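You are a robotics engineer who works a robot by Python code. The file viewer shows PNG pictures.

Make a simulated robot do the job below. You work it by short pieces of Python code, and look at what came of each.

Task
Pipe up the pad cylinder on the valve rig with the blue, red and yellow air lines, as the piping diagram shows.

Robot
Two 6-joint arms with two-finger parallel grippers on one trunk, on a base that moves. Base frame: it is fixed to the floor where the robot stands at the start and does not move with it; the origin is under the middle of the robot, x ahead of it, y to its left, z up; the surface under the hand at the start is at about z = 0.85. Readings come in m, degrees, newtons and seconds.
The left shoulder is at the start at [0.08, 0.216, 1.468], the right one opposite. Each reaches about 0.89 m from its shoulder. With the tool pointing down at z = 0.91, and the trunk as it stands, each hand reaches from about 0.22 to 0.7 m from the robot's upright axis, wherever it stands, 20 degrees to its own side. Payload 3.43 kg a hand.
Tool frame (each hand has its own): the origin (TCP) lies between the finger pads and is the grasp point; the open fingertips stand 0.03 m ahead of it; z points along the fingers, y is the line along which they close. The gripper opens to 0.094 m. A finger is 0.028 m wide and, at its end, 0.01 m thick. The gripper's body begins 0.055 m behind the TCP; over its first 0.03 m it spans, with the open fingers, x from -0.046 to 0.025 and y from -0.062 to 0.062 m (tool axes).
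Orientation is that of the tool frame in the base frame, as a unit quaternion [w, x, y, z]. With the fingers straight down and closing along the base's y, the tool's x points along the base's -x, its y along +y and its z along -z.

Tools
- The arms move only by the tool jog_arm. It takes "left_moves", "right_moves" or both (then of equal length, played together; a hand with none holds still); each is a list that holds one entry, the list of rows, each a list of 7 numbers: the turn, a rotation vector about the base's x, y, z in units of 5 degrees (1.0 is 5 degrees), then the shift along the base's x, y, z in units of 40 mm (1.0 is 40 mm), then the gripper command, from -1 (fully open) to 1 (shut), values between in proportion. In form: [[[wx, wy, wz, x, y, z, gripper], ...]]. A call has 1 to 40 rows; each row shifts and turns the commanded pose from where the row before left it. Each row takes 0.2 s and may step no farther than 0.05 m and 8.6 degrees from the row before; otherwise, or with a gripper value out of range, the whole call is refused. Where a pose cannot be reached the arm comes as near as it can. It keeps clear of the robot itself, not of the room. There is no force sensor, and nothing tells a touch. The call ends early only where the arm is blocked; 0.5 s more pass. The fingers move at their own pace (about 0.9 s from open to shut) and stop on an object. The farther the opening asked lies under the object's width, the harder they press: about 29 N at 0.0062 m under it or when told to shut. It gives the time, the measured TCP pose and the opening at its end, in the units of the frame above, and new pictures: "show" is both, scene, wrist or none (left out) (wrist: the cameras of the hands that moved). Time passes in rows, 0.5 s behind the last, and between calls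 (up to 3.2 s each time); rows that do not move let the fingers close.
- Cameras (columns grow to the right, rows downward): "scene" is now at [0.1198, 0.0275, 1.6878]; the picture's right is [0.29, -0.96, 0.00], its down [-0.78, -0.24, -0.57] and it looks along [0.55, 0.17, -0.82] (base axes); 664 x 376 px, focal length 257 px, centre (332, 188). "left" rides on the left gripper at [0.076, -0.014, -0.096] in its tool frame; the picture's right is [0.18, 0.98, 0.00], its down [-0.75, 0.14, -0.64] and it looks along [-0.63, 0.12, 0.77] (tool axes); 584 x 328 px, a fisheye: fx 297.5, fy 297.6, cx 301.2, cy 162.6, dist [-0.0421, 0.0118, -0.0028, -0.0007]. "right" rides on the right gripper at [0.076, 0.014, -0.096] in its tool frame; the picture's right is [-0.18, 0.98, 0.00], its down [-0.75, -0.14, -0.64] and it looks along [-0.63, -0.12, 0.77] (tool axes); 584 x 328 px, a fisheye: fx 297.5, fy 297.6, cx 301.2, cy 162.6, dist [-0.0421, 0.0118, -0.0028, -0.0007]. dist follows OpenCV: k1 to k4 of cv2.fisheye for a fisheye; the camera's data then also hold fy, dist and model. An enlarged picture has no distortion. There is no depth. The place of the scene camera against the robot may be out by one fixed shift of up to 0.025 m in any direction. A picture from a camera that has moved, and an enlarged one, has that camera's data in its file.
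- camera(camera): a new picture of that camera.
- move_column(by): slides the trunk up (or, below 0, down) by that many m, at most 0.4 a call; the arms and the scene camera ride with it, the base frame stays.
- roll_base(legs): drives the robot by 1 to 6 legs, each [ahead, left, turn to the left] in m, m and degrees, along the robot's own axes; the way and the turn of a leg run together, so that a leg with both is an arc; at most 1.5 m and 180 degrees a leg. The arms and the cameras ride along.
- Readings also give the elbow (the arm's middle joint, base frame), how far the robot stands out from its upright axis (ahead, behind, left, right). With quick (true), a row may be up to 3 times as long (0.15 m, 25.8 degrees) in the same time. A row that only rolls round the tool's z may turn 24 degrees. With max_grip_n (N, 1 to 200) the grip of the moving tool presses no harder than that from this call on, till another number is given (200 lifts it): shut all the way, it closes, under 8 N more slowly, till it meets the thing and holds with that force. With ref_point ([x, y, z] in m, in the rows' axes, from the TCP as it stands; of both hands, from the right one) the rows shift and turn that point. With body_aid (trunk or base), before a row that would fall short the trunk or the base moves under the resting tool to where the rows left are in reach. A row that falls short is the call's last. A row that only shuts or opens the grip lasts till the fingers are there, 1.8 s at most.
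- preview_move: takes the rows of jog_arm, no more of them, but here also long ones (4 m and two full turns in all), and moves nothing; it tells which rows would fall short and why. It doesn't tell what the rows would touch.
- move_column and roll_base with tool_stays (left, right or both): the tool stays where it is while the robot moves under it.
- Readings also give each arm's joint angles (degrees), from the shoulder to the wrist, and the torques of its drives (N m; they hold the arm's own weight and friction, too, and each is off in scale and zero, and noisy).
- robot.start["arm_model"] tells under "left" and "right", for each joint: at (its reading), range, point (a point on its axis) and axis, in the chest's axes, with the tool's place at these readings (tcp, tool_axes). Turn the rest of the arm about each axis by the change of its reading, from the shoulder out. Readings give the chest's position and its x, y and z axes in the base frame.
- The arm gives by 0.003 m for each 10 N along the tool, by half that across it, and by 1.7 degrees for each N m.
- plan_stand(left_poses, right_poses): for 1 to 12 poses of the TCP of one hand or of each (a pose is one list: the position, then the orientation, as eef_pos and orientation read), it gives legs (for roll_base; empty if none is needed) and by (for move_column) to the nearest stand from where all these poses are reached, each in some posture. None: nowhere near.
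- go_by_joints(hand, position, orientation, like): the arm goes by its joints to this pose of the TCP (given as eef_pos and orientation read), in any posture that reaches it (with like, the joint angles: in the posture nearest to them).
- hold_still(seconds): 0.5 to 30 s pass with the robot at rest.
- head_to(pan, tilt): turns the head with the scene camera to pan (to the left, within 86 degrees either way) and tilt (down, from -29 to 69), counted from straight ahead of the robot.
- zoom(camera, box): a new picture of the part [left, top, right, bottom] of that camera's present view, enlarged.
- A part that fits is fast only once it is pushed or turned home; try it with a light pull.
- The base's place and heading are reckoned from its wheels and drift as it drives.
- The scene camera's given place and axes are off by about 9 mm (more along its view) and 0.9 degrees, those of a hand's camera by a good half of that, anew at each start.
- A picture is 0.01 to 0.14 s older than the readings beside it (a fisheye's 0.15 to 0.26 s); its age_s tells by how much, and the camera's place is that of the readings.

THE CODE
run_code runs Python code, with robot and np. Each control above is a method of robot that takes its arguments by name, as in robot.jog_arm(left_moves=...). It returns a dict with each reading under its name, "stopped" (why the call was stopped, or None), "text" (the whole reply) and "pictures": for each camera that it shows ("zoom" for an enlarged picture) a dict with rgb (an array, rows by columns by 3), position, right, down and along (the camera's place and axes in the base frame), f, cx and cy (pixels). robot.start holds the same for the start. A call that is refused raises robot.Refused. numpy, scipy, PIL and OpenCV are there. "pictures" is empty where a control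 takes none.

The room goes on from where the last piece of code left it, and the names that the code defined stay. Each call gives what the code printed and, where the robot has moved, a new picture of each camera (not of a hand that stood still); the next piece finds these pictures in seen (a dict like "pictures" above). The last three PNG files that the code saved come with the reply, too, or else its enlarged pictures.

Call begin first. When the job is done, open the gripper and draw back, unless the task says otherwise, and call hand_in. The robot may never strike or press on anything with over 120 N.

Request:
begin()

```text
The code runs in /workdir/runs/start0.
t: 0.0
left_eef_pos: [0.3332, 0.5005, 0.9992]
left_orientation: [0.0, 0.0, 1.0, 0.0]
left_opening: 0.0938
left_joint angles: [48.3, 6.2, 0.0, 107.6, 0.0, -113.7, -48.4]
left_joint torques: [-0.11, 13.18, 0.64, 7.65, -0.12, -0.16, -0.1]
left_elbow: [0.1307, 0.2719, 1.1093]
right_eef_pos: [0.5468, 0.0055, 0.9997]
right_orientation: [0.0, 0.0, 1.0, 0.0]
right_opening: 0.0939
right_joint angles: [-25.4, 27.2, 0.0, 77.1, 0.0, -104.3, 25.4]
right_joint torques: [-1.03, 18.42, -1.52, 6.22, -0.11, 0.01, 0.0]
right_elbow: [0.2579, -0.1305, 1.1622]
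trunk travel left (down, up): [-0.799, 0.041]
robot x, y, heading: [0.0008, -0.0003, -0.0]
stands out: [0.597, 0.332, 0.563, 0.309]
chest position: [0.0007, -0.0004, 1.467]
chest axes: [[1.0, 0.0, -0.0002], [0.0, 1.0, -0.0001], [0.0002, 0.0001, 1.0]]
head pan, tilt: [17.0, 55.1]
at 0 s; pictures: scene, right, left
```

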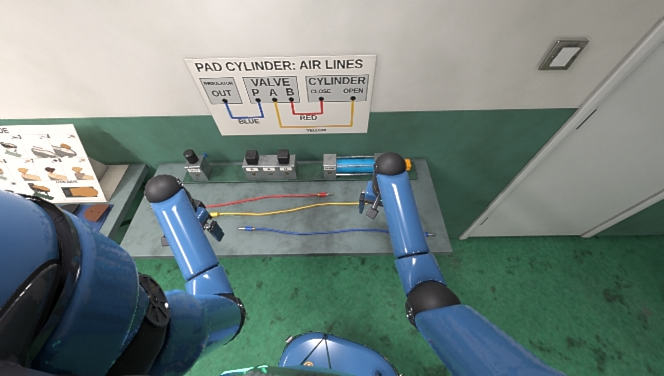

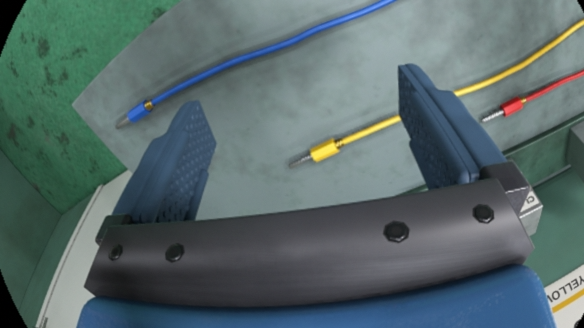

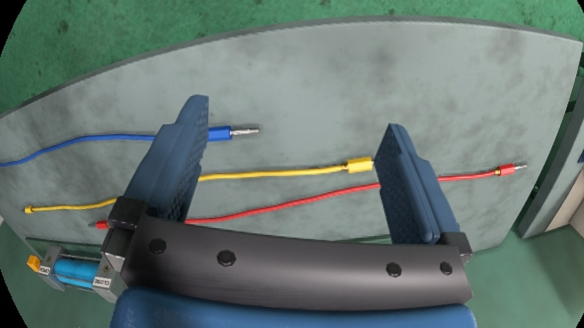

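```python
print(robot.start.keys())
print(robot.start['arm_model'])
for k,v in robot.start['pictures'].items():
    print(k,{a:b for a,b in v.items() if a!='rgb'})
r=robot.zoom(camera='scene',box=[175,45,385,145])
r=robot.zoom(camera='scene',box=[170,135,310,200])
r=robot.zoom(camera='scene',box=[300,135,440,200])
print(r['text'])
```

```text
dict_keys(['stopped', 'text', 't', 'left_eef_pos', 'left_orientation', 'left_opening', 'left_joint angles', 'left_joint torques', 'left_elbow', 'right_eef_pos', 'right_orientation', 'right_opening', 'right_joint angles', 'right_joint torques', 'right_elbow', 'trunk travel left (down, up)', 'robot x, y, heading', 'stands out', 'chest position', 'chest axes', 'head pan, tilt', 'pictures', 'arm_model'])
{'left': {'at': [48.34, 6.16, 0.0, 107.56, -0.04, -113.69, -48.39], 'range': [[-107.0, 107.0], [-66.0, 124.0], [0.0, 0.0], [2.0, 147.0], [-164.0, 164.0], [-115.0, 115.0], [-172.0, 172.0]], 'point': [[0.0797, 0.2155, 0.1021], [0.0797, 0.2155, 0.0002], [0.0875, 0.2242, -0.1079], [0.1301, 0.2721, -0.3561], [0.2018, 0.3527, -0.3491], [0.3332, 0.5004, -0.2622], [0.3332, 0.5004, -0.3322]], 'axis': [[-0.0002, -0.0001, 1.0], [0.7471, -0.6648, 0.0001], [0.0, 0.0, 0.0], [0.7471, -0.6648, 0.0001], [-0.6085, -0.6839, -0.4025], [0.7473, -0.6645, -0.0006], [0.0, -0.0009, 1.0]], 'slides': [False, False, False, False, False, False, False], 'tcp': [0.3332, 0.5006, -0.4672], 'tool_axes': [[-1.0, 0.0007, 0.0], [0.0007, 1.0, 0.0009], [0.0, 0.0009, -1.0]]}, 'right': {'at': [-25.36, 27.25, 0.0, 77.08, 0.0, -104.33, 25.36], 'range': [[-107.0, 107.0], [-66.0, 124.0], [0.0, 0.0], [2.0, 147.0], [-164.0, 164.0], [-115.0, 115.0], [-172.0, 172.0]], 'point': [[0.0797, -0.2158, 0.1021], [0.0797, -0.2158, 0.0002], [0.1247, -0.1945, -0.0965], [0.2594, -0.1306, -0.305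], [0.3567, -0.0845, -0.3157], [0.5458, 0.0051, -0.2622], [0.5458, 0.0051, -0.3322]], 'axis': [[0.0002, 0.0001, -1.0], [0.4282, -0.9037, 0.0], [0.0, 0.0, 0.0], [0.4282, -0.9037, 0.0], [0.8755, 0.4149, 0.2478], [0.4282, -0.9037, 0.0], [0.0002, 0.0001, -1.0]], 'slides': [False, False, False, False, False, False, False], 'tcp': [0.5458, 0.0051, -0.4672], 'tool_axes': [[-1.0, 0.0001, -0.0002], [0.0001, 1.0, 0.0001], [0.0002, 0.0001, -1.0]]}}
scene {'position': array([0.1198, 0.0275, 1.6878]), 'right': array([ 0.2923, -0.9563,  0.    ]), 'down': array([-0.7848, -0.2398, -0.5715]), 'along': array([ 0.5466,  0.167 , -0.8206]), 'f': 257.4, 'cx': 332.0, 'cy': 188.0, 'age_s': 0.039}
right {'position': array([0.4699, 0.02  , 1.0957]), 'right': array([1.839e-01, 9.830e-01, 2.000e-04]), 'down': array([ 0.7541, -0.1412,  0.6414]), 'along': array([ 0.6305, -0.1177, -0.7672]), 'f': 297.5, 'cx': 301.2, 'cy': 162.6, 'fy': 297.6, 'dist': array([-0.0421,  0.0118, -0.0028, -0.0007]), 'model': 'fisheye', 'age_s': 0.237}
left {'position': array([0.2579, 0.4859, 1.0962]), 'right': array([-1.838e-01,  9.829e-01,  8.000e-04]), 'down': array([0.7539, 0.1405, 0.6419]), 'along': array([ 0.6308,  0.1186, -0.7668]), 'f': 297.5, 'cx': 301.2, 'cy': 162.6, 'fy': 297.6, 'dist': array([-0.0421,  0.0118, -0.0028, -0.0007]), 'model': 'fisheye', 'age_s': 0.191}
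4.74 times; it has an f, cx and cy of its own
at 0 s; pictures: 002_zoom.png, 003_zoom.png, 004_zoom.png
```

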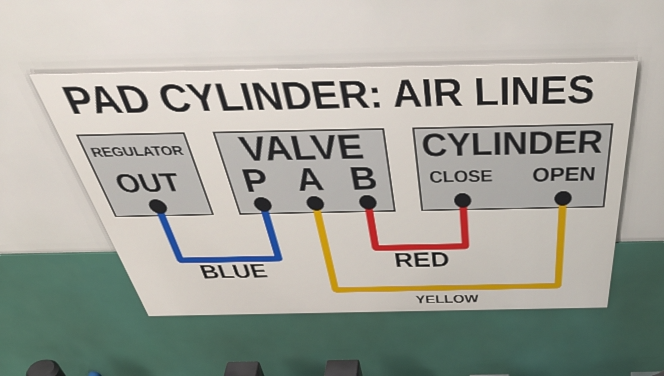

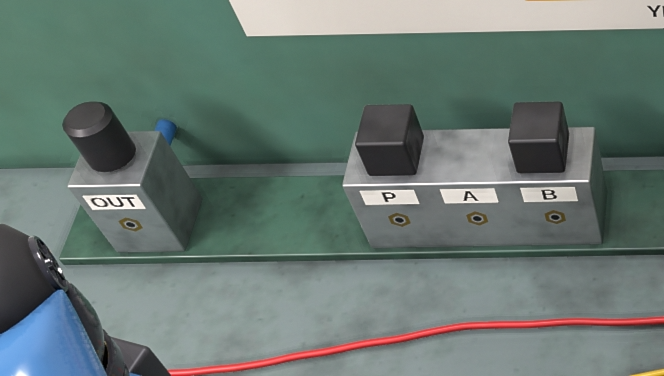

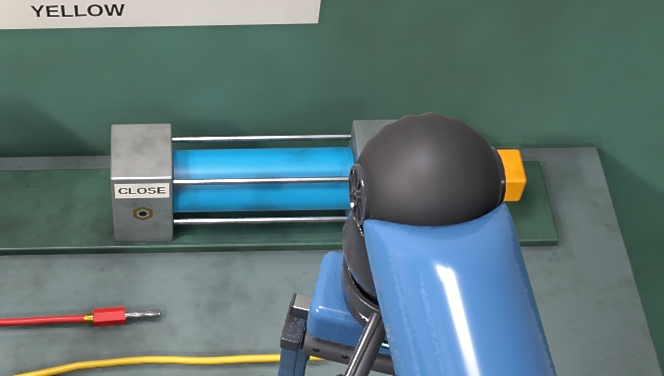

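```python
import cv2
from scipy.spatial.transform import Rotation as Rot
from PIL import Image
np.set_printoptions(precision=4,suppress=True,linewidth=160)
def ray(p,u,v):
    if p.get('model')=='fisheye':
        K=np.array([[p['f'],0,p['cx']],[0,p['fy'],p['cy']],[0,0,1.]])
        xy=cv2.fisheye.undistortPoints(np.array([[[u,v]]],float),K,np.array(p['dist'],float))[0,0]
    else:
        xy=[(u-p['cx'])/p['f'],(v-p['cy'])/p.get('fy',p['f'])]
    d=xy[0]*np.array(p['right'])+xy[1]*np.array(p['down'])+np.array(p['along'])
    return np.array(p['position']),d/np.linalg.norm(d)
def onz(p,u,v,z):
    o,d=ray(p,u,v); return o+d*(z-o[2])/d[2]
def proj(p,X):
    X=np.atleast_2d(X)-np.array(p['position'])
    c=np.stack([X@np.array(p['right']),X@np.array(p['down']),X@np.array(p['along'])],1)
    if p.get('model')=='fisheye':
        r=np.hypot(c[:,0],c[:,1]); th=np.arctan2(r,c[:,2]); k=p['dist']
        td=th*(1+k[0]*th**2+k[1]*th**4+k[2]*th**6+k[3]*th**8)
        s=td/np.maximum(r,1e-12)
        return np.stack([p['cx']+p['f']*s*c[:,0],p['cy']+p['fy']*s*c[:,1]],1)
    return np.stack([p['cx']+p['f']*c[:,0]/c[:,2],p['cy']+p['f']*c[:,1]/c[:,2]],1)
def tri(rays):
    A=np.zeros((3,3));b=np.zeros(3)
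    for o,d in rays:
        M=np.eye(3)-np.outer(d,d);A+=M;b+=M@o
    X=np.linalg.solve(A,b)
    return X,[float(np.linalg.norm(np.cross(X-o,d))) for o,d in rays]
S0=robot.start['pictures']['scene'];L0=robot.start['pictures']['left'];R0=robot.start['pictures']['right']
for n,uv in dict(tabFR=(452,251),tabFL=(130,257),tabBR=(426,159),tabBL=(158,165),bluetipL=(238,228),redtipR=(334,195),bluetipR=(436,235),yel=(212,214)).items():
    print(n,onz(S0,*uv,0.85))
print(tri([ray(S0,238,228),ray(L0,260,130)]))
print(tri([ray(S0,334,195),ray(R0,481,121)]))
print(tri([ray(S0,436,235),ray(R0,116,125)]))
print(onz(L0,527,166,0.855),onz(R0,289,165,0.855),onz(L0,360,165,0.855))
import os;print(os.listdir('.'))
```

```text
tabFR [ 0.5479 -0.2669  0.85  ]
tabFL [0.2117 0.7615 0.85  ]
tabBR [ 0.9416 -0.1445  0.85  ]
tabBL [0.5761 0.9364 0.85  ]
bluetipL [0.4127 0.4688 0.85  ]
redtipR [0.6484 0.1809 0.85  ]
bluetipR [ 0.5921 -0.2109  0.85  ]
yel [0.4356 0.5889 0.85  ]
(array([0.4185, 0.473 , 0.8508]), [0.0066150728504551625, 0.006615072850455092])
(array([0.6366, 0.1776, 0.868 ]), [0.0003335271638570156, 0.0003335271638571566])
(array([ 0.579 , -0.2058,  0.8622]), [0.0054498309554222675, 0.005449830955422138])
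[0.4051 0.8319 0.855 ] [ 0.6686 -0.0303  0.855 ] [0.448  0.5863 0.855 ]
['now.json', '.link', '.new', '.mark', '.shown', 'printed.txt', 'pics']
at 0 s; pictures: none, as the robot has not moved
```

```python
ST={'r':robot.start}
GR={'left':-1.0,'right':-1.0}
def upd(r):
    ST['r']=r; return r
def q2R(q): return Rot.from_quat([q[1],q[2],q[3],q[0]]).as_matrix()
def R2q(R):
    q=Rot.from_matrix(R).as_quat(); return [float(q[3]),float(q[0]),float(q[1]),float(q[2])]
def pose(h,r=None):
    r=r or ST['r']; return np.array(r[h+'_eef_pos'],float),q2R(r[h+'_orientation'])
def rows_rel(dp,rv,g,step=0.03,astep=6.0,n=None):
    dp=np.array(dp,float);rv=np.array(rv,float)
    if n is None: n=max(1,int(np.ceil(np.linalg.norm(dp)/step-1e-9)),int(np.ceil(np.linalg.norm(rv)/astep-1e-9)))
    return [[*map(float,rv/n/5),*map(float,dp/n/0.04),float(g)] for _ in range(n)]
def brief(r,hs=('left','right')):
    print('t',r['t'],'stopped',r['stopped'])
    for h in hs: print(h,np.array(r[h+'_eef_pos']),np.array(r[h+'_orientation']),r[h+'_opening'],r[h+'_joint angles'])
r=upd(robot.jog_arm(left_moves=[rows_rel([0,0,0.08],[0,0,0],-1,n=4)],right_moves=[rows_rel([0,0,0.08],[0,0,0],-1,n=4)]))
print(r['text'])
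r=upd(robot.roll_base(legs=[[0,0,18.0],[0,0.10,0]]))
print(r['text'])
r=upd(robot.head_to(pan=0,tilt=58))
```

```text
t: 0.7
left_eef_pos: [0.334, 0.5005, 1.0091]
left_orientation: [0.0, 0.0, 1.0, 0.0]
left_opening: 0.0938
left_joint angles: [48.3, 6.6, 0.0, 108.7, -0.1, -115.4, -48.4]
left_joint torques: [-0.08, 13.93, 0.64, 7.46, -0.12, -0.14, -0.08]
left_elbow: [0.1326, 0.2708, 1.1118]
left hand out of reach, approached as far as the arm can: row 1 (row 1: joint 5 at its end (1 is at the shoulder); short by 0.01 m and 0.0 degrees)
right_eef_pos: [0.5456, 0.0059, 1.019]
right_orientation: [0.0, 0.0, 1.0, 0.0]
right_opening: 0.0939
right_joint angles: [-25.5, 27.7, 0.0, 80.0, 0.0, -107.6, 25.5]
right_joint torques: [-0.7, 18.84, -1.33, 5.46, -0.12, -0.08, -0.02]
right_elbow: [0.2614, -0.1256, 1.1611]
left joints allow a turn about the tool's z of: [120.0, -220.0]
right joints allow a turn about the tool's z of: [140.0, -190.0]
trunk travel left (down, up): [-0.799, 0.041]
robot x, y, heading: [0.0008, -0.0003, -0.0]
stands out: [0.596, 0.332, 0.563, 0.309]
chest position: [0.0004, -0.0004, 1.467]
chest axes: [[1.0, 0.0, 0.0], [0.0, 1.0, -0.0001], [0.0, 0.0001, 1.0]]
head pan, tilt: [17.0, 55.1]
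t: 3.1
left_eef_pos: [0.1353, 0.6695, 1.0115]
left_orientation: [-0.001, -0.156, 0.988, 0.002]
left_opening: 0.0938
left_joint angles: [48.3, 6.7, 0.0, 108.7, 0.0, -115.4, -48.4]
left_joint torques: [-0.19, 13.24, 0.76, 7.78, -0.23, -0.06, -0.06]
left_elbow: [0.0098, 0.3943, 1.1149]
right_eef_pos: [0.4876, 0.2644, 1.0193]
right_orientation: [-0.001, -0.155, 0.988, 0.002]
right_opening: 0.0939
right_joint angles: [-25.4, 27.7, 0.0, 79.9, 0.0, -107.7, 25.5]
right_joint torques: [-0.93, 18.68, -1.37, 6.2, 0.09, 0.11, -0.06]
right_elbow: [0.2581, 0.0546, 1.1637]
trunk travel left (down, up): [-0.799, 0.041]
robot x, y, heading: [-0.031, 0.0936, 18.0]
stands out: [0.596, 0.368, 0.559, 0.371]
chest position: [-0.0282, 0.0888, 1.4674]
chest axes: [[0.9514, 0.3079, -0.0002], [-0.3079, 0.9514, 0.004], [0.0014, -0.0037, 1.0]]
head pan, tilt: [17.0, 55.1]
at 4 s; pictures: scene, right, left
```

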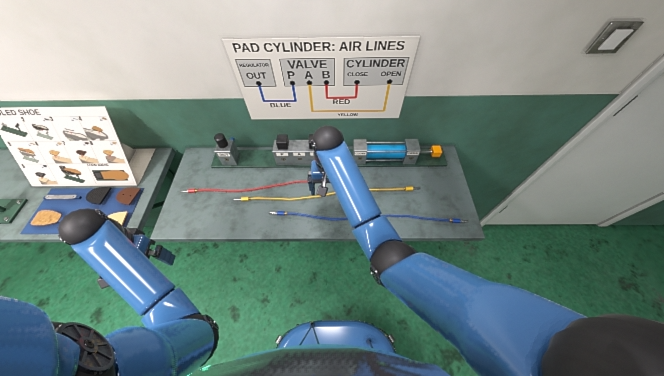

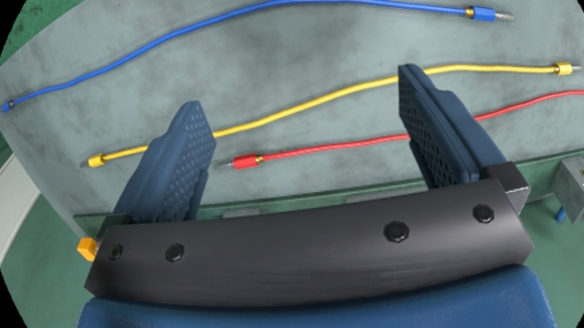

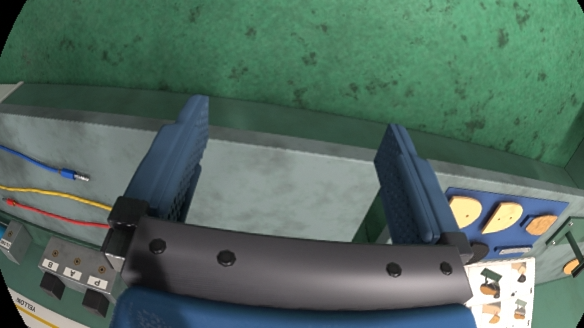

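```python
TA=18.0
RT=Rot.from_euler('z',TA,degrees=True).as_matrix()
def toT(p): return np.array(p)@RT
def toB(p): return RT@np.array(p,float)
R_down=np.diag([-1.,1,-1])
def Rtool(tilt=0,yaw=0,roll=0):
    # in bench frame: tilt = fingers lean forward; yaw about vertical; roll about tool z first
    return Rot.from_euler('z',yaw,degrees=True).as_matrix()@Rot.from_euler('y',-tilt,degrees=True).as_matrix()@R_down@Rot.from_euler('z',roll,degrees=True).as_matrix()
def poseT(h,r=None):
    p,R=pose(h,r); return toT(p),RT.T@R
def plan(h,pT,RTo,g=None,step=0.03,astep=6.0,n=None,frm=None):
    p,R=frm if frm is not None else poseT(h)
    g=GR[h] if g is None else g
    dp=toB(np.array(pT)-p); rv=toB(Rot.from_matrix(RTo@R.T).as_rotvec(degrees=True))
    return rows_rel(dp,rv,g,step,astep,n)
def rep(h,r=None):
    r=r or ST['r'];p,R=poseT(h,r)
    print(h,'pT',p,'z',R[:,2],'x',R[:,0],'open',r[h+'_opening'],'q',r[h+'_joint angles'])
def notes(r):
    for l in r['text'].split('\n'):
        if any(w in l for w in ('reach','block','stop','short','back')): print('!!',l)
    if r['stopped']: print('STOPPED',r['stopped'])
def jog(h,rows,show=None,**kw):
    a={h+'_moves':[rows]}
    if show: a['show']=show
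    r=upd(robot.jog_arm(**a,**kw)); GR[h]=rows[-1][6]; notes(r); return r
def go(h,pT,R=None,g=None,step=0.03,astep=6.0,show=None,**kw):
    R=poseT(h)[1] if R is None else R
    r=jog(h,plan(h,pT,R,g,step,astep),show,**kw); rep(h); return r
def prev(h,pT,R):
    r=robot.preview_move(**{h+'_moves':[plan(h,pT,R)]}); print(r['text'])
rep('left');rep('right')
S=seen['scene']
for n,uv in dict(tabFR=(483,239),tabFL=(152,238),tabBR=(457,147),tabBL=(185,148),redL=(181,191),yelL=(233,199),bluL=(269,213),yelR=(419,188),bluR=(468,220)).items():
    print(n,toT(onz(S,*uv,0.855)))
print('base front',toT(onz(S,335,321,0.3)),toT(onz(S,335,321,0.15)))
print('robot',toT([-0.031,0.0936,0]))
prev('right',[0.55,-0.2,1.05],Rtool(30))
prev('left',[0.55,0.45,1.05],Rtool(30))
```

```text
left pT [0.3345 0.5991 1.01  ] z [ 0.  0. -1.] x [-1.    -0.001  0.   ] open 0.0938 q [48.3, 6.7, 0.0, 108.7, 0.0, -115.4, -48.4]
right pT [0.5461 0.1049 1.0197] z [ 0.  0. -1.] x [-1.     0.001  0.   ] open 0.0939 q [-25.5, 27.7, 0.0, 79.9, 0.0, -107.7, 25.5]
tabFR [ 0.4353 -0.4118  0.855 ]
tabFL [0.4406 0.7079 0.855 ]
tabBR [ 0.8429 -0.4297  0.855 ]
tabBL [0.8392 0.7166 0.855 ]
redL [0.627  0.6676 0.855 ]
yelL [0.592  0.4644 0.855 ]
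bluL [0.5342 0.3238 0.855 ]
yelR [ 0.639  -0.2324  0.855 ]
bluR [ 0.5056 -0.381   0.855 ]
base front [0.2353 0.0844 0.3   ] [0.2477 0.0828 0.15  ]
robot [-0.0006  0.0986  0.    ]
every row is in reach
every row is in reach
at 4 s; pictures: scene
```

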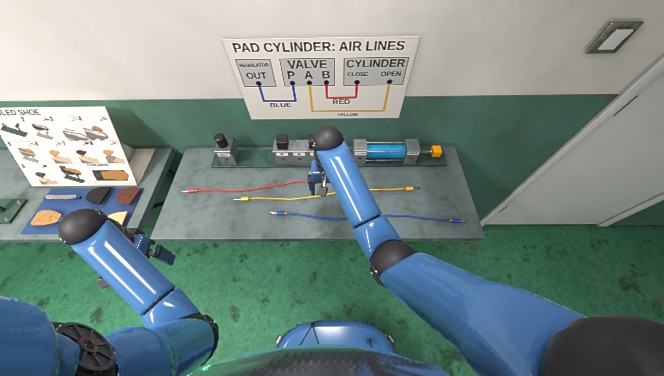

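```python
r=go('right',[0.55,-0.15,1.03],Rtool(35))
r=go('left',[0.55,0.45,1.03],Rtool(35))
```

```text
right pT [ 0.549  -0.152   1.0278] z [ 0.5741  0.0036 -0.8188] x [-0.8188  0.0015 -0.574 ] open 0.0939 q [5.7, 1.6, 0.0, 111.6, 3.6, -78.5, -5.4]
left pT [0.5497 0.4495 1.0297] z [ 0.574   0.0005 -0.8189] x [-0.8189  0.0047 -0.574 ] open 0.0938 q [21.1, 5.0, 0.0, 107.5, 12.0, -79.5, -19.9]
at 9 s; pictures: scene, right, left
```

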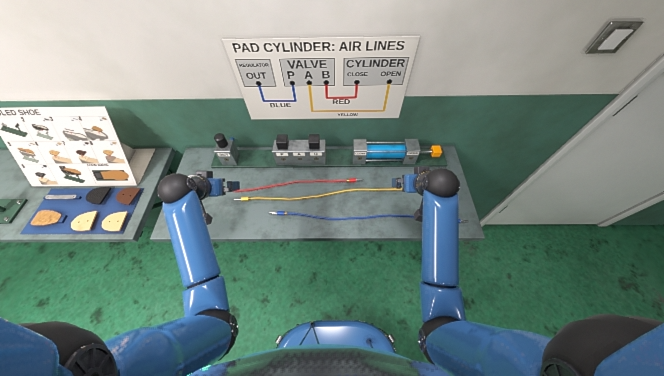

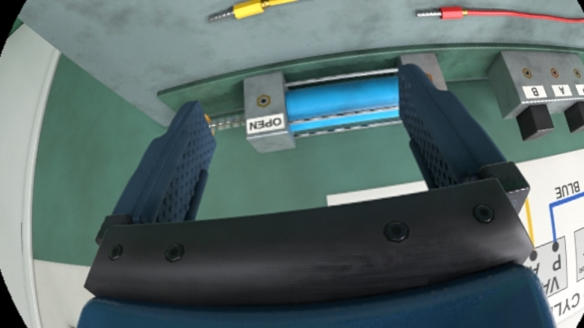

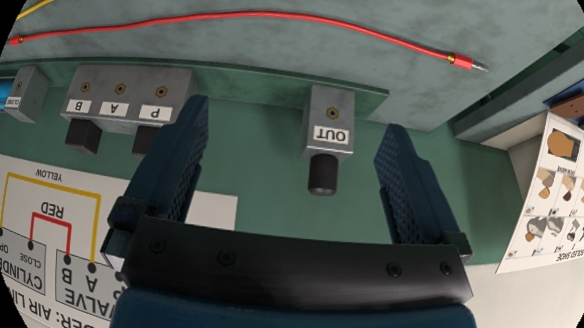

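```python
S1,L1,R1=seen['scene'],seen['left'],seen['right']
def triT(rays):
    X,e=tri(rays); return toT(X),np.round(e,4)
print('B',triT([ray(L1,85,87),ray(R1,527,73)]))
print('A',triT([ray(L1,120,89),ray(R1,554,73)]))
print('redR tip',triT([ray(S1,361,179),ray(R1,416,15)]))
z=robot.zoom(camera='scene',box=[200,125,450,225])['pictures']['zoom']; Z1=z
z=robot.zoom(camera='right',box=[190,0,330,150])['pictures']['zoom']
print(z['rgb'].shape,{a:b for a,b in z.items() if a!='rgb'})
z=robot.zoom(camera='left',box=[420,35,510,90])['pictures']['zoom']
print(z['rgb'].shape,{a:b for a,b in z.items() if a!='rgb'})
```

```text
B (array([0.7499, 0.1603, 0.9021]), array([0.0093, 0.0093]))
A (array([0.7506, 0.2243, 0.902 ]), array([0.0089, 0.0089]))
redR tip (array([ 0.6913, -0.0163,  0.836 ]), array([0.0019, 0.0019]))
(584, 584, 3) {'position': array([0.452 , 0.0028, 1.0648]), 'right': array([-0.1591,  0.9815,  0.1071]), 'down': array([ 0.2818, -0.0587,  0.9576]), 'along': array([ 0.9462,  0.1825, -0.2673]), 'f': 948.6, 'cx': 453.2, 'cy': 624.3, 'age_s': 0.249}
(584, 584, 3) {'position': array([0.2754, 0.5468, 1.0649]), 'right': array([-0.4447,  0.8897, -0.1029]), 'down': array([0.194 , 0.2077, 0.9588]), 'along': array([ 0.8744,  0.4064, -0.265 ]), 'f': 1115.8, 'cx': -486.3, 'cy': 767.3, 'age_s': 0.203}
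at 9 s; pictures: 015_zoom.png, 016_zoom.png, 017_zoom.png
```

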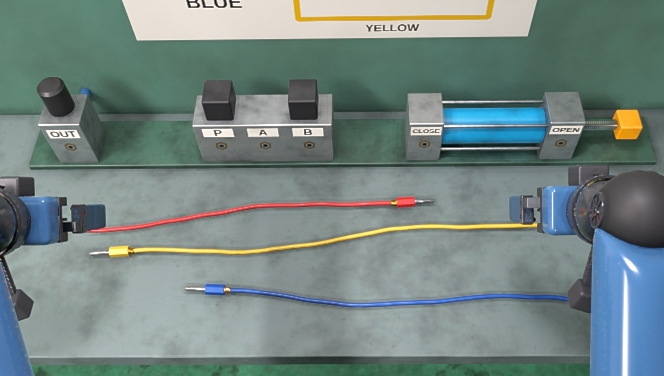

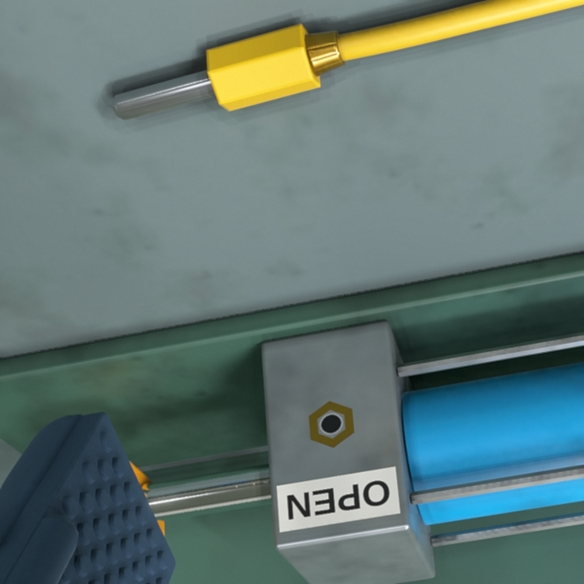

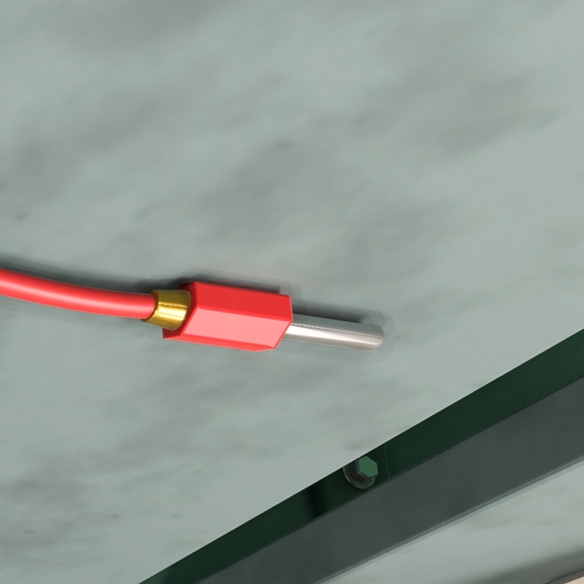

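```python
from scipy.optimize import least_squares
AM=robot.start['arm_model']
IDX=[0,1,3,4,5,6]
def fk(h,q):
    m=AM[h];R=np.eye(3);t=np.zeros(3)
    for i in IDX:
        a=np.array(m['axis'][i]);a=a/np.linalg.norm(a);p=np.array(m['point'][i])
        Ri=Rot.from_rotvec(a*np.radians(q[i]-m['at'][i])).as_matrix()
        t=t+R@(p-Ri@p);R=R@Ri
    return R@np.array(m['tcp'])+t,R@np.array(m['tool_axes']).T
def ik(h,pT,R,chest,q0=None):
    m=AM[h];rg=np.array(m['range'])[IDX]
    q0=np.array(q0 if q0 is not None else ST['r'][h+'_joint angles'],float)
    def f(x):
        q=np.zeros(7);q[IDX]=x;p,Rr=fk(h,q)
        return np.r_[(p+chest-pT)*1000,Rot.from_matrix(Rr@R.T).as_rotvec(degrees=True)*3]
    s=least_squares(f,np.clip(q0[IDX],rg[:,0]+.1,rg[:,1]-.1),bounds=(rg[:,0],rg[:,1]))
    return np.round(s.x),round(float(np.linalg.norm(s.fun)),1)
for n,uv in dict(OUT=(70,146),P=(221,146),A=(265,145),B=(309,145),CLOSE=(424,143),OPEN=(561,143)).items():
    o,d=ray(Z1,*uv);o=toT(o);d=toT(d);print(n,o+d*(0.75-o[0])/d[0])
tests={'left':[('OUT',[.71,.55,.92],Rtool(25)),('P',[.71,.29,.92],Rtool(25)),('B',[.71,.16,.92],Rtool(25)),('redL',[.627,.61,.88],Rtool(25,90)),('redLup',[.627,.61,.97],Rtool(25,90)),('yelL',[.59,.41,.88],Rtool(25,90)),('bluL',[.534,.27,.88],Rtool(25,90)),('bluLup',[.534,.27,.96],Rtool(25,90)),('bluR',[.52,0,.88],Rtool(25,-90))],
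'right':[('OPEN',[.71,-.27,.92],Rtool(25)),('CLOSE',[.71,-.03,.92],Rtool(25)),('P',[.71,.29,.92],Rtool(25)),('redR',[.68,.03,.88],Rtool(25,-90)),('yelR',[.64,-.19,.88],Rtool(25,-90)),('bluR',[.52,-.05,.88],Rtool(25,-90)),('bluRup',[.52,-.05,.96],Rtool(25,-90))]}
for ch in ([0.08,0.14,1.467],[0.08,0.14,1.40]):
    print(ch)
    for h in tests:
        for n,p,R in tests[h]: print(' ',h,n,*ik(h,np.array(p),R,np.array(ch)))
```

```text
OUT [0.75   0.5105 0.8914]
P [0.75   0.2885 0.891 ]
A [0.75   0.2236 0.8932]
B [0.75   0.159  0.8931]
CLOSE [ 0.75   -0.0096  0.8975]
OPEN [ 0.75   -0.2103  0.8971]
[0.08, 0.14, 1.467]
  left OUT [ 23.  25.  63.  10. -65. -25.] 0.0
  left P [ -8.  18.  73.  -4. -67.   9.] 0.0
  left B [-23.  25.  63. -10. -65.  25.] 0.0
  left redL [ 20.  26.  55. -25. -73.  76.] 0.0
  left redLup [ 20.  23.  75. -23. -89.  69.] 0.0
  left yelL [ -4.  13.  74. -25. -89.  95.] 0.0
  left bluL [-25.  10.  78. -23. -98. 114.] 0.0
  left bluLup [ -25.    9.   93.  -24. -111.  108.] 0.0
  left bluR [-37.  16.  69.  21. -71. -58.] 0.0
  right OPEN [ 23.  25.  63.  10. -65. -25.] 0.0
  right CLOSE [ -6.  18.  74.  -3. -67.   6.] 0.0
  right P [-38.  52.  12. -21. -45.  50.] 6.6
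  right redR [-20.  48.  12. -25. -72. 120.] 0.5
  right yelR [  3.  22.  60. -25. -82.  90.] 0.0
  right bluR [-17.   4.  85. -24. -96. 106.] 0.0
  right bluRup [ -17.    4.  100.  -25. -109.  100.] 0.0
[0.08, 0.14, 1.4]
  left OUT [ 23.  24.  76.  10. -77. -23.] 0.0
  left P [ -8.  19.  85.  -3. -79.   8.] 0.0
  left B [-23.  25.  76. -10. -77.  23.] 0.0
  left redL [ 20.  23.  70. -24. -85.  70.] 0.0
  left redLup [ 20.  25.  85. -24. -99.  64.] 0.0
  left yelL [  -4.   12.   87.  -25. -100.   90.] 0.0
  left bluL [ -25.    9.   91.  -24. -109.  109.] 0.0
  left bluLup [ -25.    8.  105.  -27. -115.  102.] 21.7
  left bluR [-37.  15.  83.  20. -83. -53.] 0.0
  right OPEN [ 23.  24.  76.  10. -77. -23.] 0.0
  right CLOSE [ -6.  18.  85.  -2. -79.   6.] 0.0
  right P [-38.  43.  43. -16. -67.  42.] 0.0
  right redR [-20.  36.  50. -23. -94. 110.] 0.0
  right yelR [  3.  20.  75. -25. -93.  85.] 0.0
  right bluR [ -17.    3.   98.  -25. -107.  101.] 0.0
  right bluRup [ -17.    3.  111.  -28. -115.   95.] 15.3
at 9 s; pictures: none, as the robot has not moved
```

```python
r=upd(robot.roll_base(legs=[[0.08,0.04,0]]));notes(r)
r=upd(robot.move_column(by=-0.03));notes(r)
r=upd(robot.hold_still(seconds=1.5))
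print(r['text']);rep('left');rep('right')
```

```text
t: 13.4
left_eef_pos: [0.4461, 0.6605, 0.998]
left_orientation: [0.298, -0.148, 0.942, 0.049]
left_opening: 0.0938
left_joint angles: [21.1, 5.0, 0.0, 107.5, 12.0, -79.5, -20.0]
left_joint torques: [-0.17, 13.58, 0.57, 8.58, 0.05, 0.34, -0.09]
left_elbow: [0.0952, 0.43, 1.0807]
right_eef_pos: [0.6349, 0.0899, 0.9994]
right_orientation: [0.295, -0.151, 0.942, 0.049]
right_opening: 0.0939
right_joint angles: [5.7, 1.7, 0.0, 111.6, 3.5, -78.6, -5.3]
right_joint torques: [-0.64, 10.36, -1.6, 6.49, -0.01, 0.65, 0.01]
right_elbow: [0.2255, -0.0137, 1.0773]
trunk travel left (down, up): [-0.769, 0.071]
robot x, y, heading: [0.0351, 0.1571, 18.3]
stands out: [0.578, 0.38, 0.413, 0.356]
chest position: [0.0332, 0.1575, 1.4382]
chest axes: [[0.9505, 0.3106, -0.0002], [-0.3106, 0.9505, 0.0], [0.0002, 0.0001, 1.0]]
head pan, tilt: [0.0, 57.9]
left pT [0.6284 0.4903 0.998 ] z [ 0.5757  0.0027 -0.8177] x [-0.8177  0.0033 -0.5757] open 0.0938 q [21.1, 5.0, 0.0, 107.5, 12.0, -79.5, -20.0]
right pT [ 0.6316 -0.1107  0.9994] z [ 0.5708  0.0054 -0.8211] x [-0.8211 -0.0021 -0.5708] open 0.0939 q [5.7, 1.7, 0.0, 111.6, 3.5, -78.6, -5.3]
at 13 s; pictures: scene, right, left
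```

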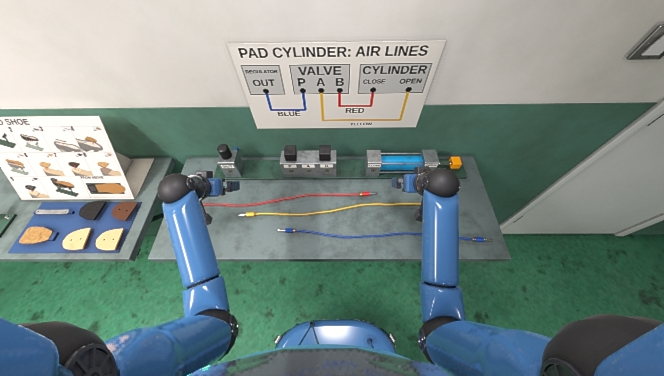

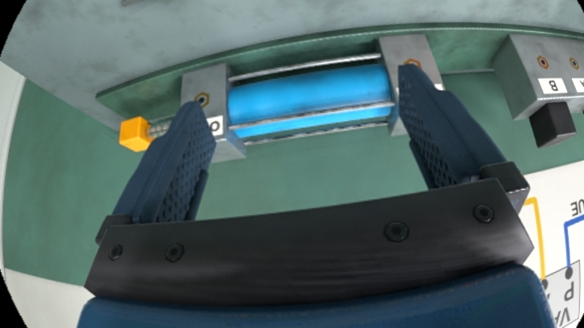

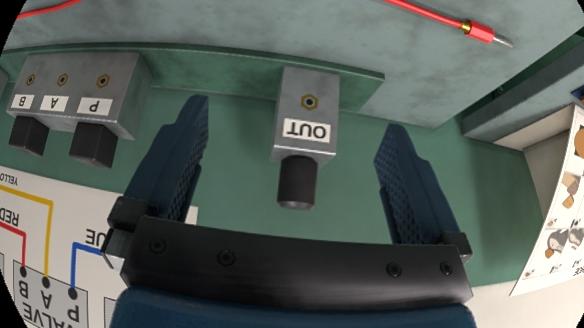

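```python
def zm(cam,u,v,half=40):
    W,H=(664,376) if cam=='scene' else (584,328)
    l=int(round(np.clip(u-half,0,W-2*half)));t=int(round(np.clip(v-half,0,H-2*half)))
    return robot.zoom(camera=cam,box=[l,t,l+2*half,t+2*half])['pictures']['zoom']
z=zm('left',309,101,30);print({a:b for a,b in z.items() if a!='rgb'},z['rgb'].shape)
z=zm('left',102,80,30);print({a:b for a,b in z.items() if a!='rgb'},z['rgb'].shape)
z=zm('right',202,99,30);print({a:b for a,b in z.items() if a!='rgb'},z['rgb'].shape)
```

```text
{'position': array([0.3397, 0.6098, 1.0344]), 'right': array([-0.4467,  0.8888, -0.1025]), 'down': array([0.1939, 0.208 , 0.9587]), 'along': array([ 0.8734,  0.4084, -0.2653]), 'f': 2178.6, 'cx': 231.9, 'cy': 758.0, 'age_s': 0.207} (584, 584, 3)
{'position': array([0.3397, 0.6098, 1.0344]), 'right': array([-0.4467,  0.8888, -0.1025]), 'down': array([0.1939, 0.208 , 0.9587]), 'along': array([ 0.8734,  0.4084, -0.2653]), 'f': 1351.6, 'cx': 1474.2, 'cy': 792.3, 'age_s': 0.207} (584, 584, 3)
{'position': array([0.5168, 0.0662, 1.0344]), 'right': array([-0.1612,  0.9808,  0.1089]), 'down': array([ 0.2843, -0.0596,  0.9569]), 'along': array([ 0.945 ,  0.1852, -0.2692]), 'f': 2178.6, 'cx': 1083.2, 'cy': 803.1, 'age_s': 0.253} (584, 584, 3)
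at 13 s; pictures: 022_zoom.png, 023_zoom.png, 024_zoom.png
```

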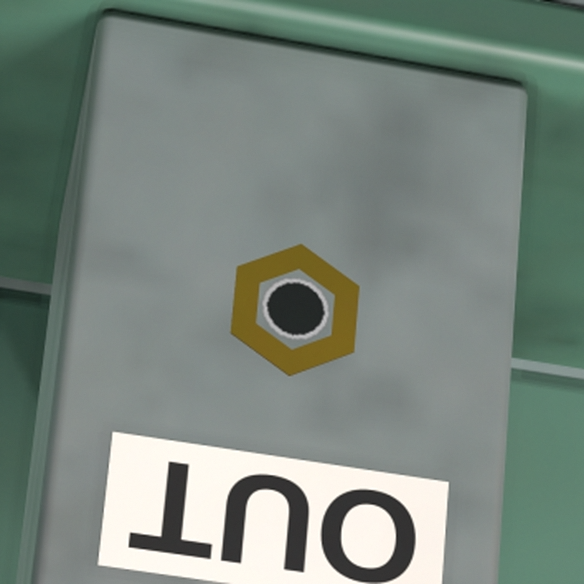

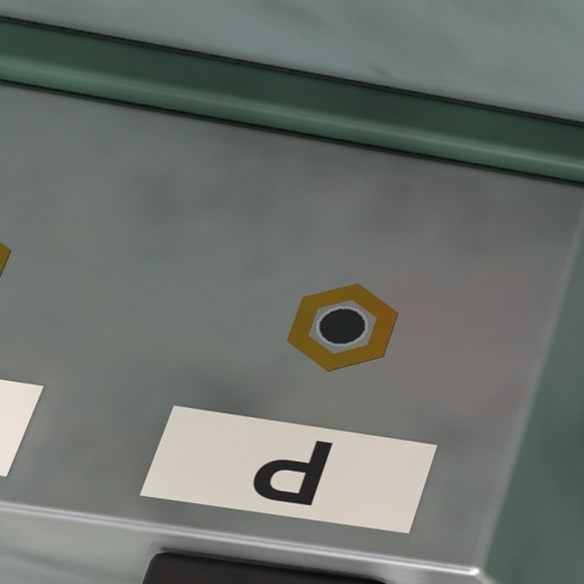

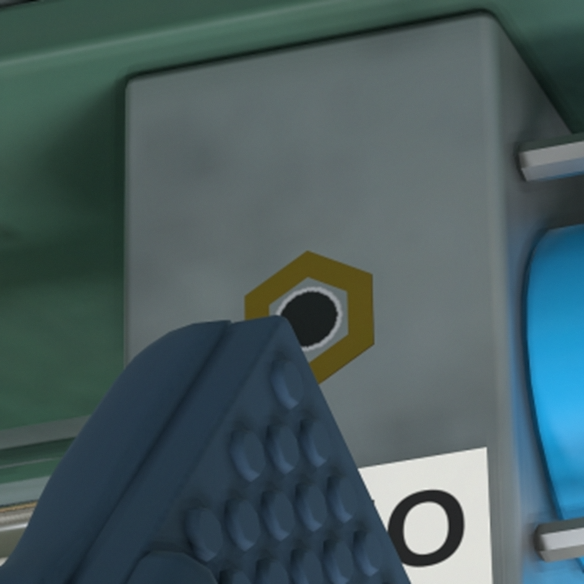

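```python
from scipy import ndimage as ndi
PORT={'OUT':np.array([.75,.515,.895]),'P':np.array([.75,.29,.895]),'A':np.array([.75,.225,.895]),'B':np.array([.75,.16,.895]),'CLOSE':np.array([.75,-.012,.897]),'OPEN':np.array([.75,-.213,.897])}
def strip(p): return {a:b for a,b in p.items() if a!='rgb'}
def findports(z):
    im=cv2.GaussianBlur(z['rgb'],(0,0),1.0).astype(float)
    R_,G_,B_=im[...,0],im[...,1],im[...,2]
    m=(R_>1.6*B_)&(G_>1.35*B_)&(R_>G_*1.02)&(R_>35)
    lab,n=ndi.label(m);out=[]
    for i,sl in enumerate(ndi.find_objects(lab)):
        c=lab==i+1
        if c.sum()<150: continue
        f=ndi.binary_fill_holes(c);hole=f&~c
        if not 0.2<hole.sum()/f.sum()<0.55: continue
        g=im.mean(2);v=g[hole];th=(np.percentile(v,10)+np.percentile(v,75))/2
        d=hole&(g<th);l2,n2=ndi.label(d)
        if n2==0: continue
        d=l2==1+np.argmax(np.bincount(l2.ravel())[1:])
        a=np.array(ndi.center_of_mass(d))[::-1];b=np.array(ndi.center_of_mass(f))[::-1]
        if np.linalg.norm(a-b)>0.04*np.sqrt(f.sum())+1: continue
        out.append((a,b,int(d.sum()),int(f.sum())))
    return out
OBS=[]
def sight(h,names=None,half=30,log=True):
    c=robot.camera(camera=h)['pictures'][h];res={}
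    for n in (names or PORT):
        u,v=proj(c,toB(PORT[n]))[0]
        if not(15<u<569 and 8<v<260): continue
        z=zm(h,u,v,half);e=proj(z,toB(PORT[n]))[0]
        f=findports(z)
        if not f: continue
        a=min(f,key=lambda x:np.linalg.norm(x[0]-e))
        o,d=ray(z,*a[0]);miss=np.linalg.norm(np.cross(toB(PORT[n])-o,d))
        if miss>0.02: continue
        res[n]=(strip(z),a[0])
        if log: OBS.append((h,n,strip(z),a[0],a[1],a[2],a[3],ST['r']['t']))
    print(h,'saw',list(res));return res
sight('left');sight('right')
for o in OBS: print(o[0],o[1],o[3],o[4],o[5],o[6])
r=go('right',[0.62,-0.2,0.98],Rtool(30));sight('right')
r=go('right',[0.62,-0.03,0.98],Rtool(30));sight('right')
r=go('left',[0.62,0.26,0.98],Rtool(30));sight('left')
```

```text
left saw ['OUT', 'P', 'A', 'B']
right saw ['B']
left OUT [208.6145 404.7824] [208.0697 405.9019] 2187 12277
left P [334.8181 411.1995] [335.3111 412.1939] 1138 6452
left A [352.4098 391.6276] [352.9357 392.4506] 615 3533
left B [222.6935 540.3387] [222.9016 540.6453] 62 437
right B [251.9268 310.4699] [251.5554 311.422 ] 615 3585
right pT [ 0.619  -0.1979  0.9795] z [ 0.506  -0.0024 -0.8626] x [-0.8626  0.0013 -0.506 ] open 0.0939 q [19.0, 4.4, 0.0, 106.4, 9.4, -81.9, -17.8]
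right saw ['CLOSE', 'OPEN']
right pT [ 0.6183 -0.0307  0.9835] z [ 0.4982 -0.0033 -0.8671] x [-0.8671  0.0017 -0.4982] open 0.0939 q [-7.4, 1.9, 0.0, 110.0, -3.9, -82.3, 7.0]
right saw ['A', 'B', 'CLOSE']
left pT [0.6205 0.2604 0.9796] z [ 0.5024  0.0005 -0.8646] x [-0.8646  0.0003 -0.5024] open 0.0938 q [-15.0, 3.6, 0.0, 107.4, -7.7, -81.8, 14.1]
left saw ['OUT', 'P', 'A', 'CLOSE']
at 19 s; pictures: scene, right, left, 048_zoom.png, 049_zoom.png, 050_zoom.png
```

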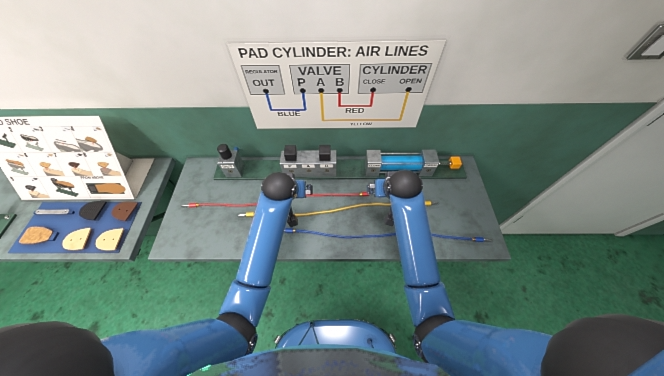

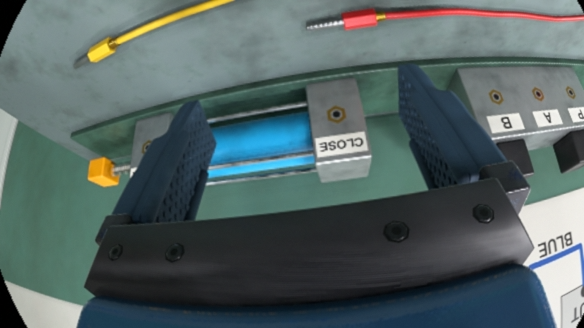

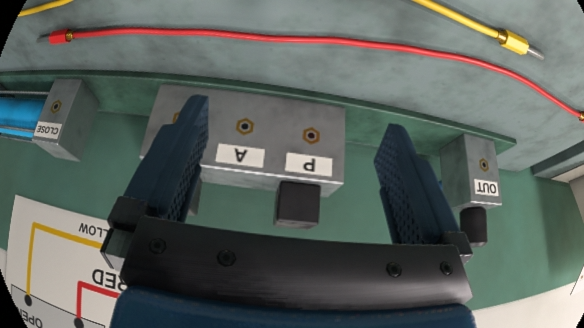

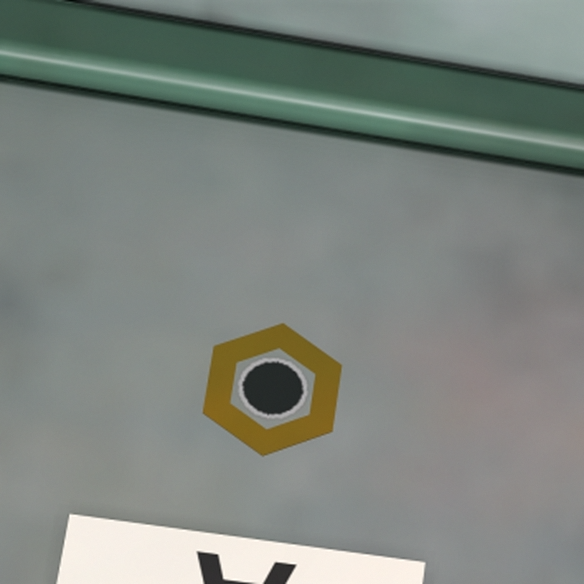

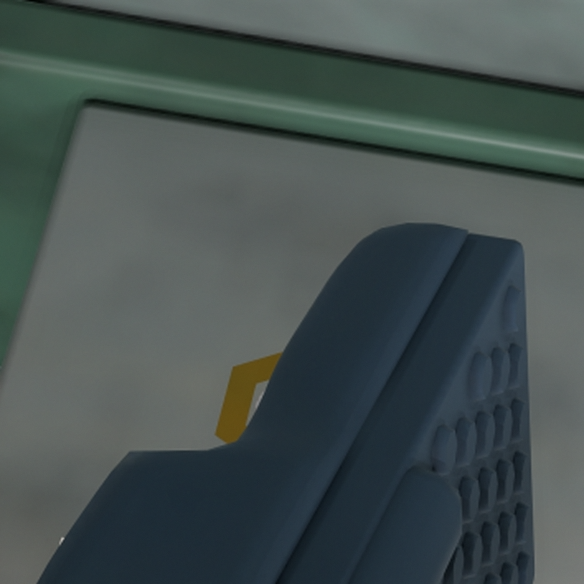

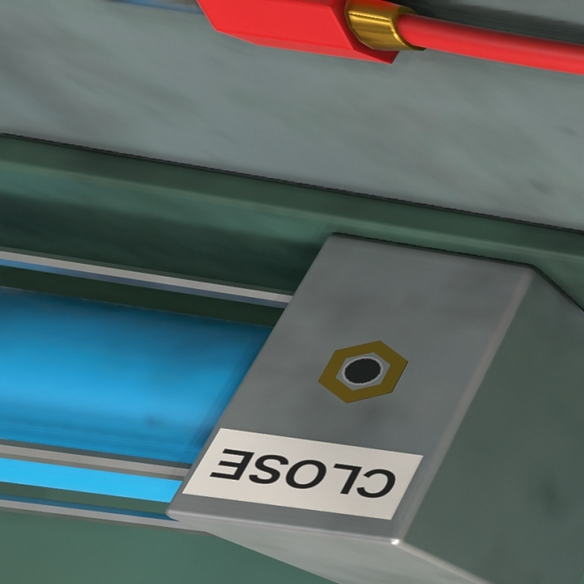

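```python
def hold(s=0.5):
    r=upd(robot.hold_still(seconds=s));return r
hold(1);rep('left');rep('right');hold(1);rep('left');rep('right')
OBS.clear()
sight('left');sight('right')
def cal(h,lst):
    for p,a in lst:
        go(h,p,Rtool(*a));hold(1.0);rep(h);sight(h)
go('right',[0.60,-0.2,1.0],Rtool(25))
cal('left',[([.62,.20,.96],(25,0,0)),([.60,.22,1.0],(10,0,0)),([.63,.22,.97],(25,-35,0)),([.63,.26,.97],(25,35,0)),([.60,.35,.96],(40,0,20)),([.63,.50,.96],(25,0,0)),([.63,.50,.97],(25,30,0)),([.60,.50,.97],(30,-30,0))])
```

```text
left pT [0.6205 0.2607 0.9795] z [ 0.5008  0.0008 -0.8656] x [-0.8656  0.0004 -0.5008] open 0.0938 q [-14.9, 3.6, 0.0, 107.4, -7.6, -81.8, 14.0]
right pT [ 0.6183 -0.0309  0.9834] z [ 0.4969 -0.0024 -0.8678] x [-0.8678 -0.0004 -0.4969] open 0.0939 q [-7.3, 1.9, 0.0, 110.0, -3.8, -82.3, 6.9]
left pT [0.6206 0.2608 0.9795] z [ 0.5024  0.0005 -0.8646] x [-0.8646  0.0003 -0.5024] open 0.0938 q [-14.9, 3.6, 0.0, 107.4, -7.6, -81.8, 14.0]
right pT [ 0.6184 -0.0308  0.9834] z [ 0.4969 -0.0024 -0.8678] x [-0.8678 -0.0004 -0.4969] open 0.0939 q [-7.3, 1.9, 0.0, 110.0, -3.8, -82.3, 6.9]
left saw ['OUT', 'P', 'A', 'CLOSE']
right saw ['A', 'B', 'CLOSE']
right pT [ 0.5986 -0.2002  0.9982] z [ 0.419  -0.0015 -0.908 ] x [-0.908   0.0014 -0.419 ] open 0.0939 q [19.4, 5.5, 0.0, 110.2, 8.0, -92.2, -17.2]
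left pT [0.6193 0.1991 0.9618] z [ 0.4172 -0.0018 -0.9088] x [-0.9088 -0.0051 -0.4172] open 0.0938 q [-22.7, 8.8, 0.0, 99.3, -9.3, -85.0, 21.9]
left pT [0.6194 0.1993 0.9614] z [ 0.4187 -0.004  -0.9081] x [-0.9081 -0.0056 -0.4187] open 0.0938 q [-22.6, 8.7, 0.0, 99.3, -9.2, -84.9, 21.8]
left saw ['OUT', 'P', 'A', 'B', 'CLOSE']
left pT [0.6012 0.2223 1.0001] z [ 0.1769 -0.0043 -0.9842] x [-0.9842  0.0053 -0.1769] open 0.0938 q [-18.2, 14.0, 0.0, 102.4, -3.2, -106.6, 16.7]
left pT [0.6013 0.2219 1.    ] z [ 0.1772 -0.0023 -0.9842] x [-0.9842  0.0054 -0.1772] open 0.0938 q [-18.2, 14.0, 0.0, 102.3, -3.2, -106.5, 16.7]
left saw ['OUT', 'P', 'A', 'B', 'CLOSE']
left pT [0.6301 0.2171 0.9694] z [ 0.349  -0.2366 -0.9067] x [-0.7436  0.519  -0.4216] open 0.0938 q [-12.6, 9.3, 0.0, 100.0, 8.9, -85.9, -20.9]
left pT [0.6296 0.2172 0.9694] z [ 0.3512 -0.2368 -0.9059] x [-0.745   0.5154 -0.4235] open 0.0938 q [-12.7, 9.2, 0.0, 100.1, 8.9, -85.9, -20.8]
left saw ['P', 'A', 'B', 'OPEN']
left pT [0.628  0.2624 0.97  ] z [ 0.3487  0.2347 -0.9074] x [-0.7457 -0.517  -0.4203] open 0.0938 q [-19.7, 11.4, 0.0, 97.2, -19.8, -93.1, 50.5]
left pT [0.6285 0.2624 0.9696] z [ 0.3469  0.2345 -0.9081] x [-0.7464 -0.5172 -0.4187] open 0.0938 q [-19.7, 11.4, 0.0, 97.1, -19.7, -93.0, 50.4]
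left saw ['OUT', 'P', 'A', 'B']
left pT [0.6013 0.3492 0.961 ] z [ 0.6488  0.0013 -0.7609] x [-0.7171  0.3357 -0.6109] open 0.0938 q [-1.4, -7.3, 0.0, 111.6, -1.2, -63.9, -18.2]
left pT [0.6016 0.3487 0.9607] z [ 0.6479  0.0068 -0.7617] x [-0.7196  0.3336 -0.609 ] open 0.0938 q [-1.5, -7.2, 0.0, 111.5, -1.4, -63.9, -17.9]
left saw ['OUT', 'P', 'CLOSE']
left pT [0.6277 0.4997 0.9604] z [ 0.4203 -0.0065 -0.9073] x [-0.9073  0.0043 -0.4204] open 0.0938 q [20.8, 9.2, 0.0, 98.3, 9.0, -84.2, -20.2]
left pT [0.6278 0.4993 0.9602] z [ 0.4189 -0.0042 -0.908 ] x [-0.908   0.0048 -0.4189] open 0.0938 q [20.7, 9.1, 0.0, 98.3, 8.9, -84.1, -20.1]
left saw ['OUT', 'P', 'A', 'B']
left pT [0.6316 0.5022 0.9691] z [ 0.366   0.215  -0.9054] x [-0.7846 -0.4519 -0.4244] open 0.0938 q [14.4, 9.6, 0.0, 99.4, -6.7, -84.9, 14.6]
left pT [0.6316 0.5023 0.9691] z [ 0.3646  0.2124 -0.9066] x [-0.7868 -0.4504 -0.4219] open 0.0938 q [14.4, 9.6, 0.0, 99.4, -6.6, -84.9, 14.4]
left saw ['OUT']
left pT [0.5992 0.4993 0.9684] z [ 0.4362 -0.2498 -0.8645] x [-0.7473  0.4346 -0.5027] open 0.0938 q [29.1, 7.8, 0.0, 100.3, 25.5, -91.2, -54.9]
left pT [0.5993 0.499  0.9685] z [ 0.4365 -0.2494 -0.8644] x [-0.7482  0.4329 -0.5028] open 0.0938 q [29.1, 7.8, 0.0, 100.3, 25.5, -91.1, -54.7]
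left saw ['CLOSE']
at 45 s; pictures: scene, right, left, 122_zoom.png, 123_zoom.png, 124_zoom.png
```

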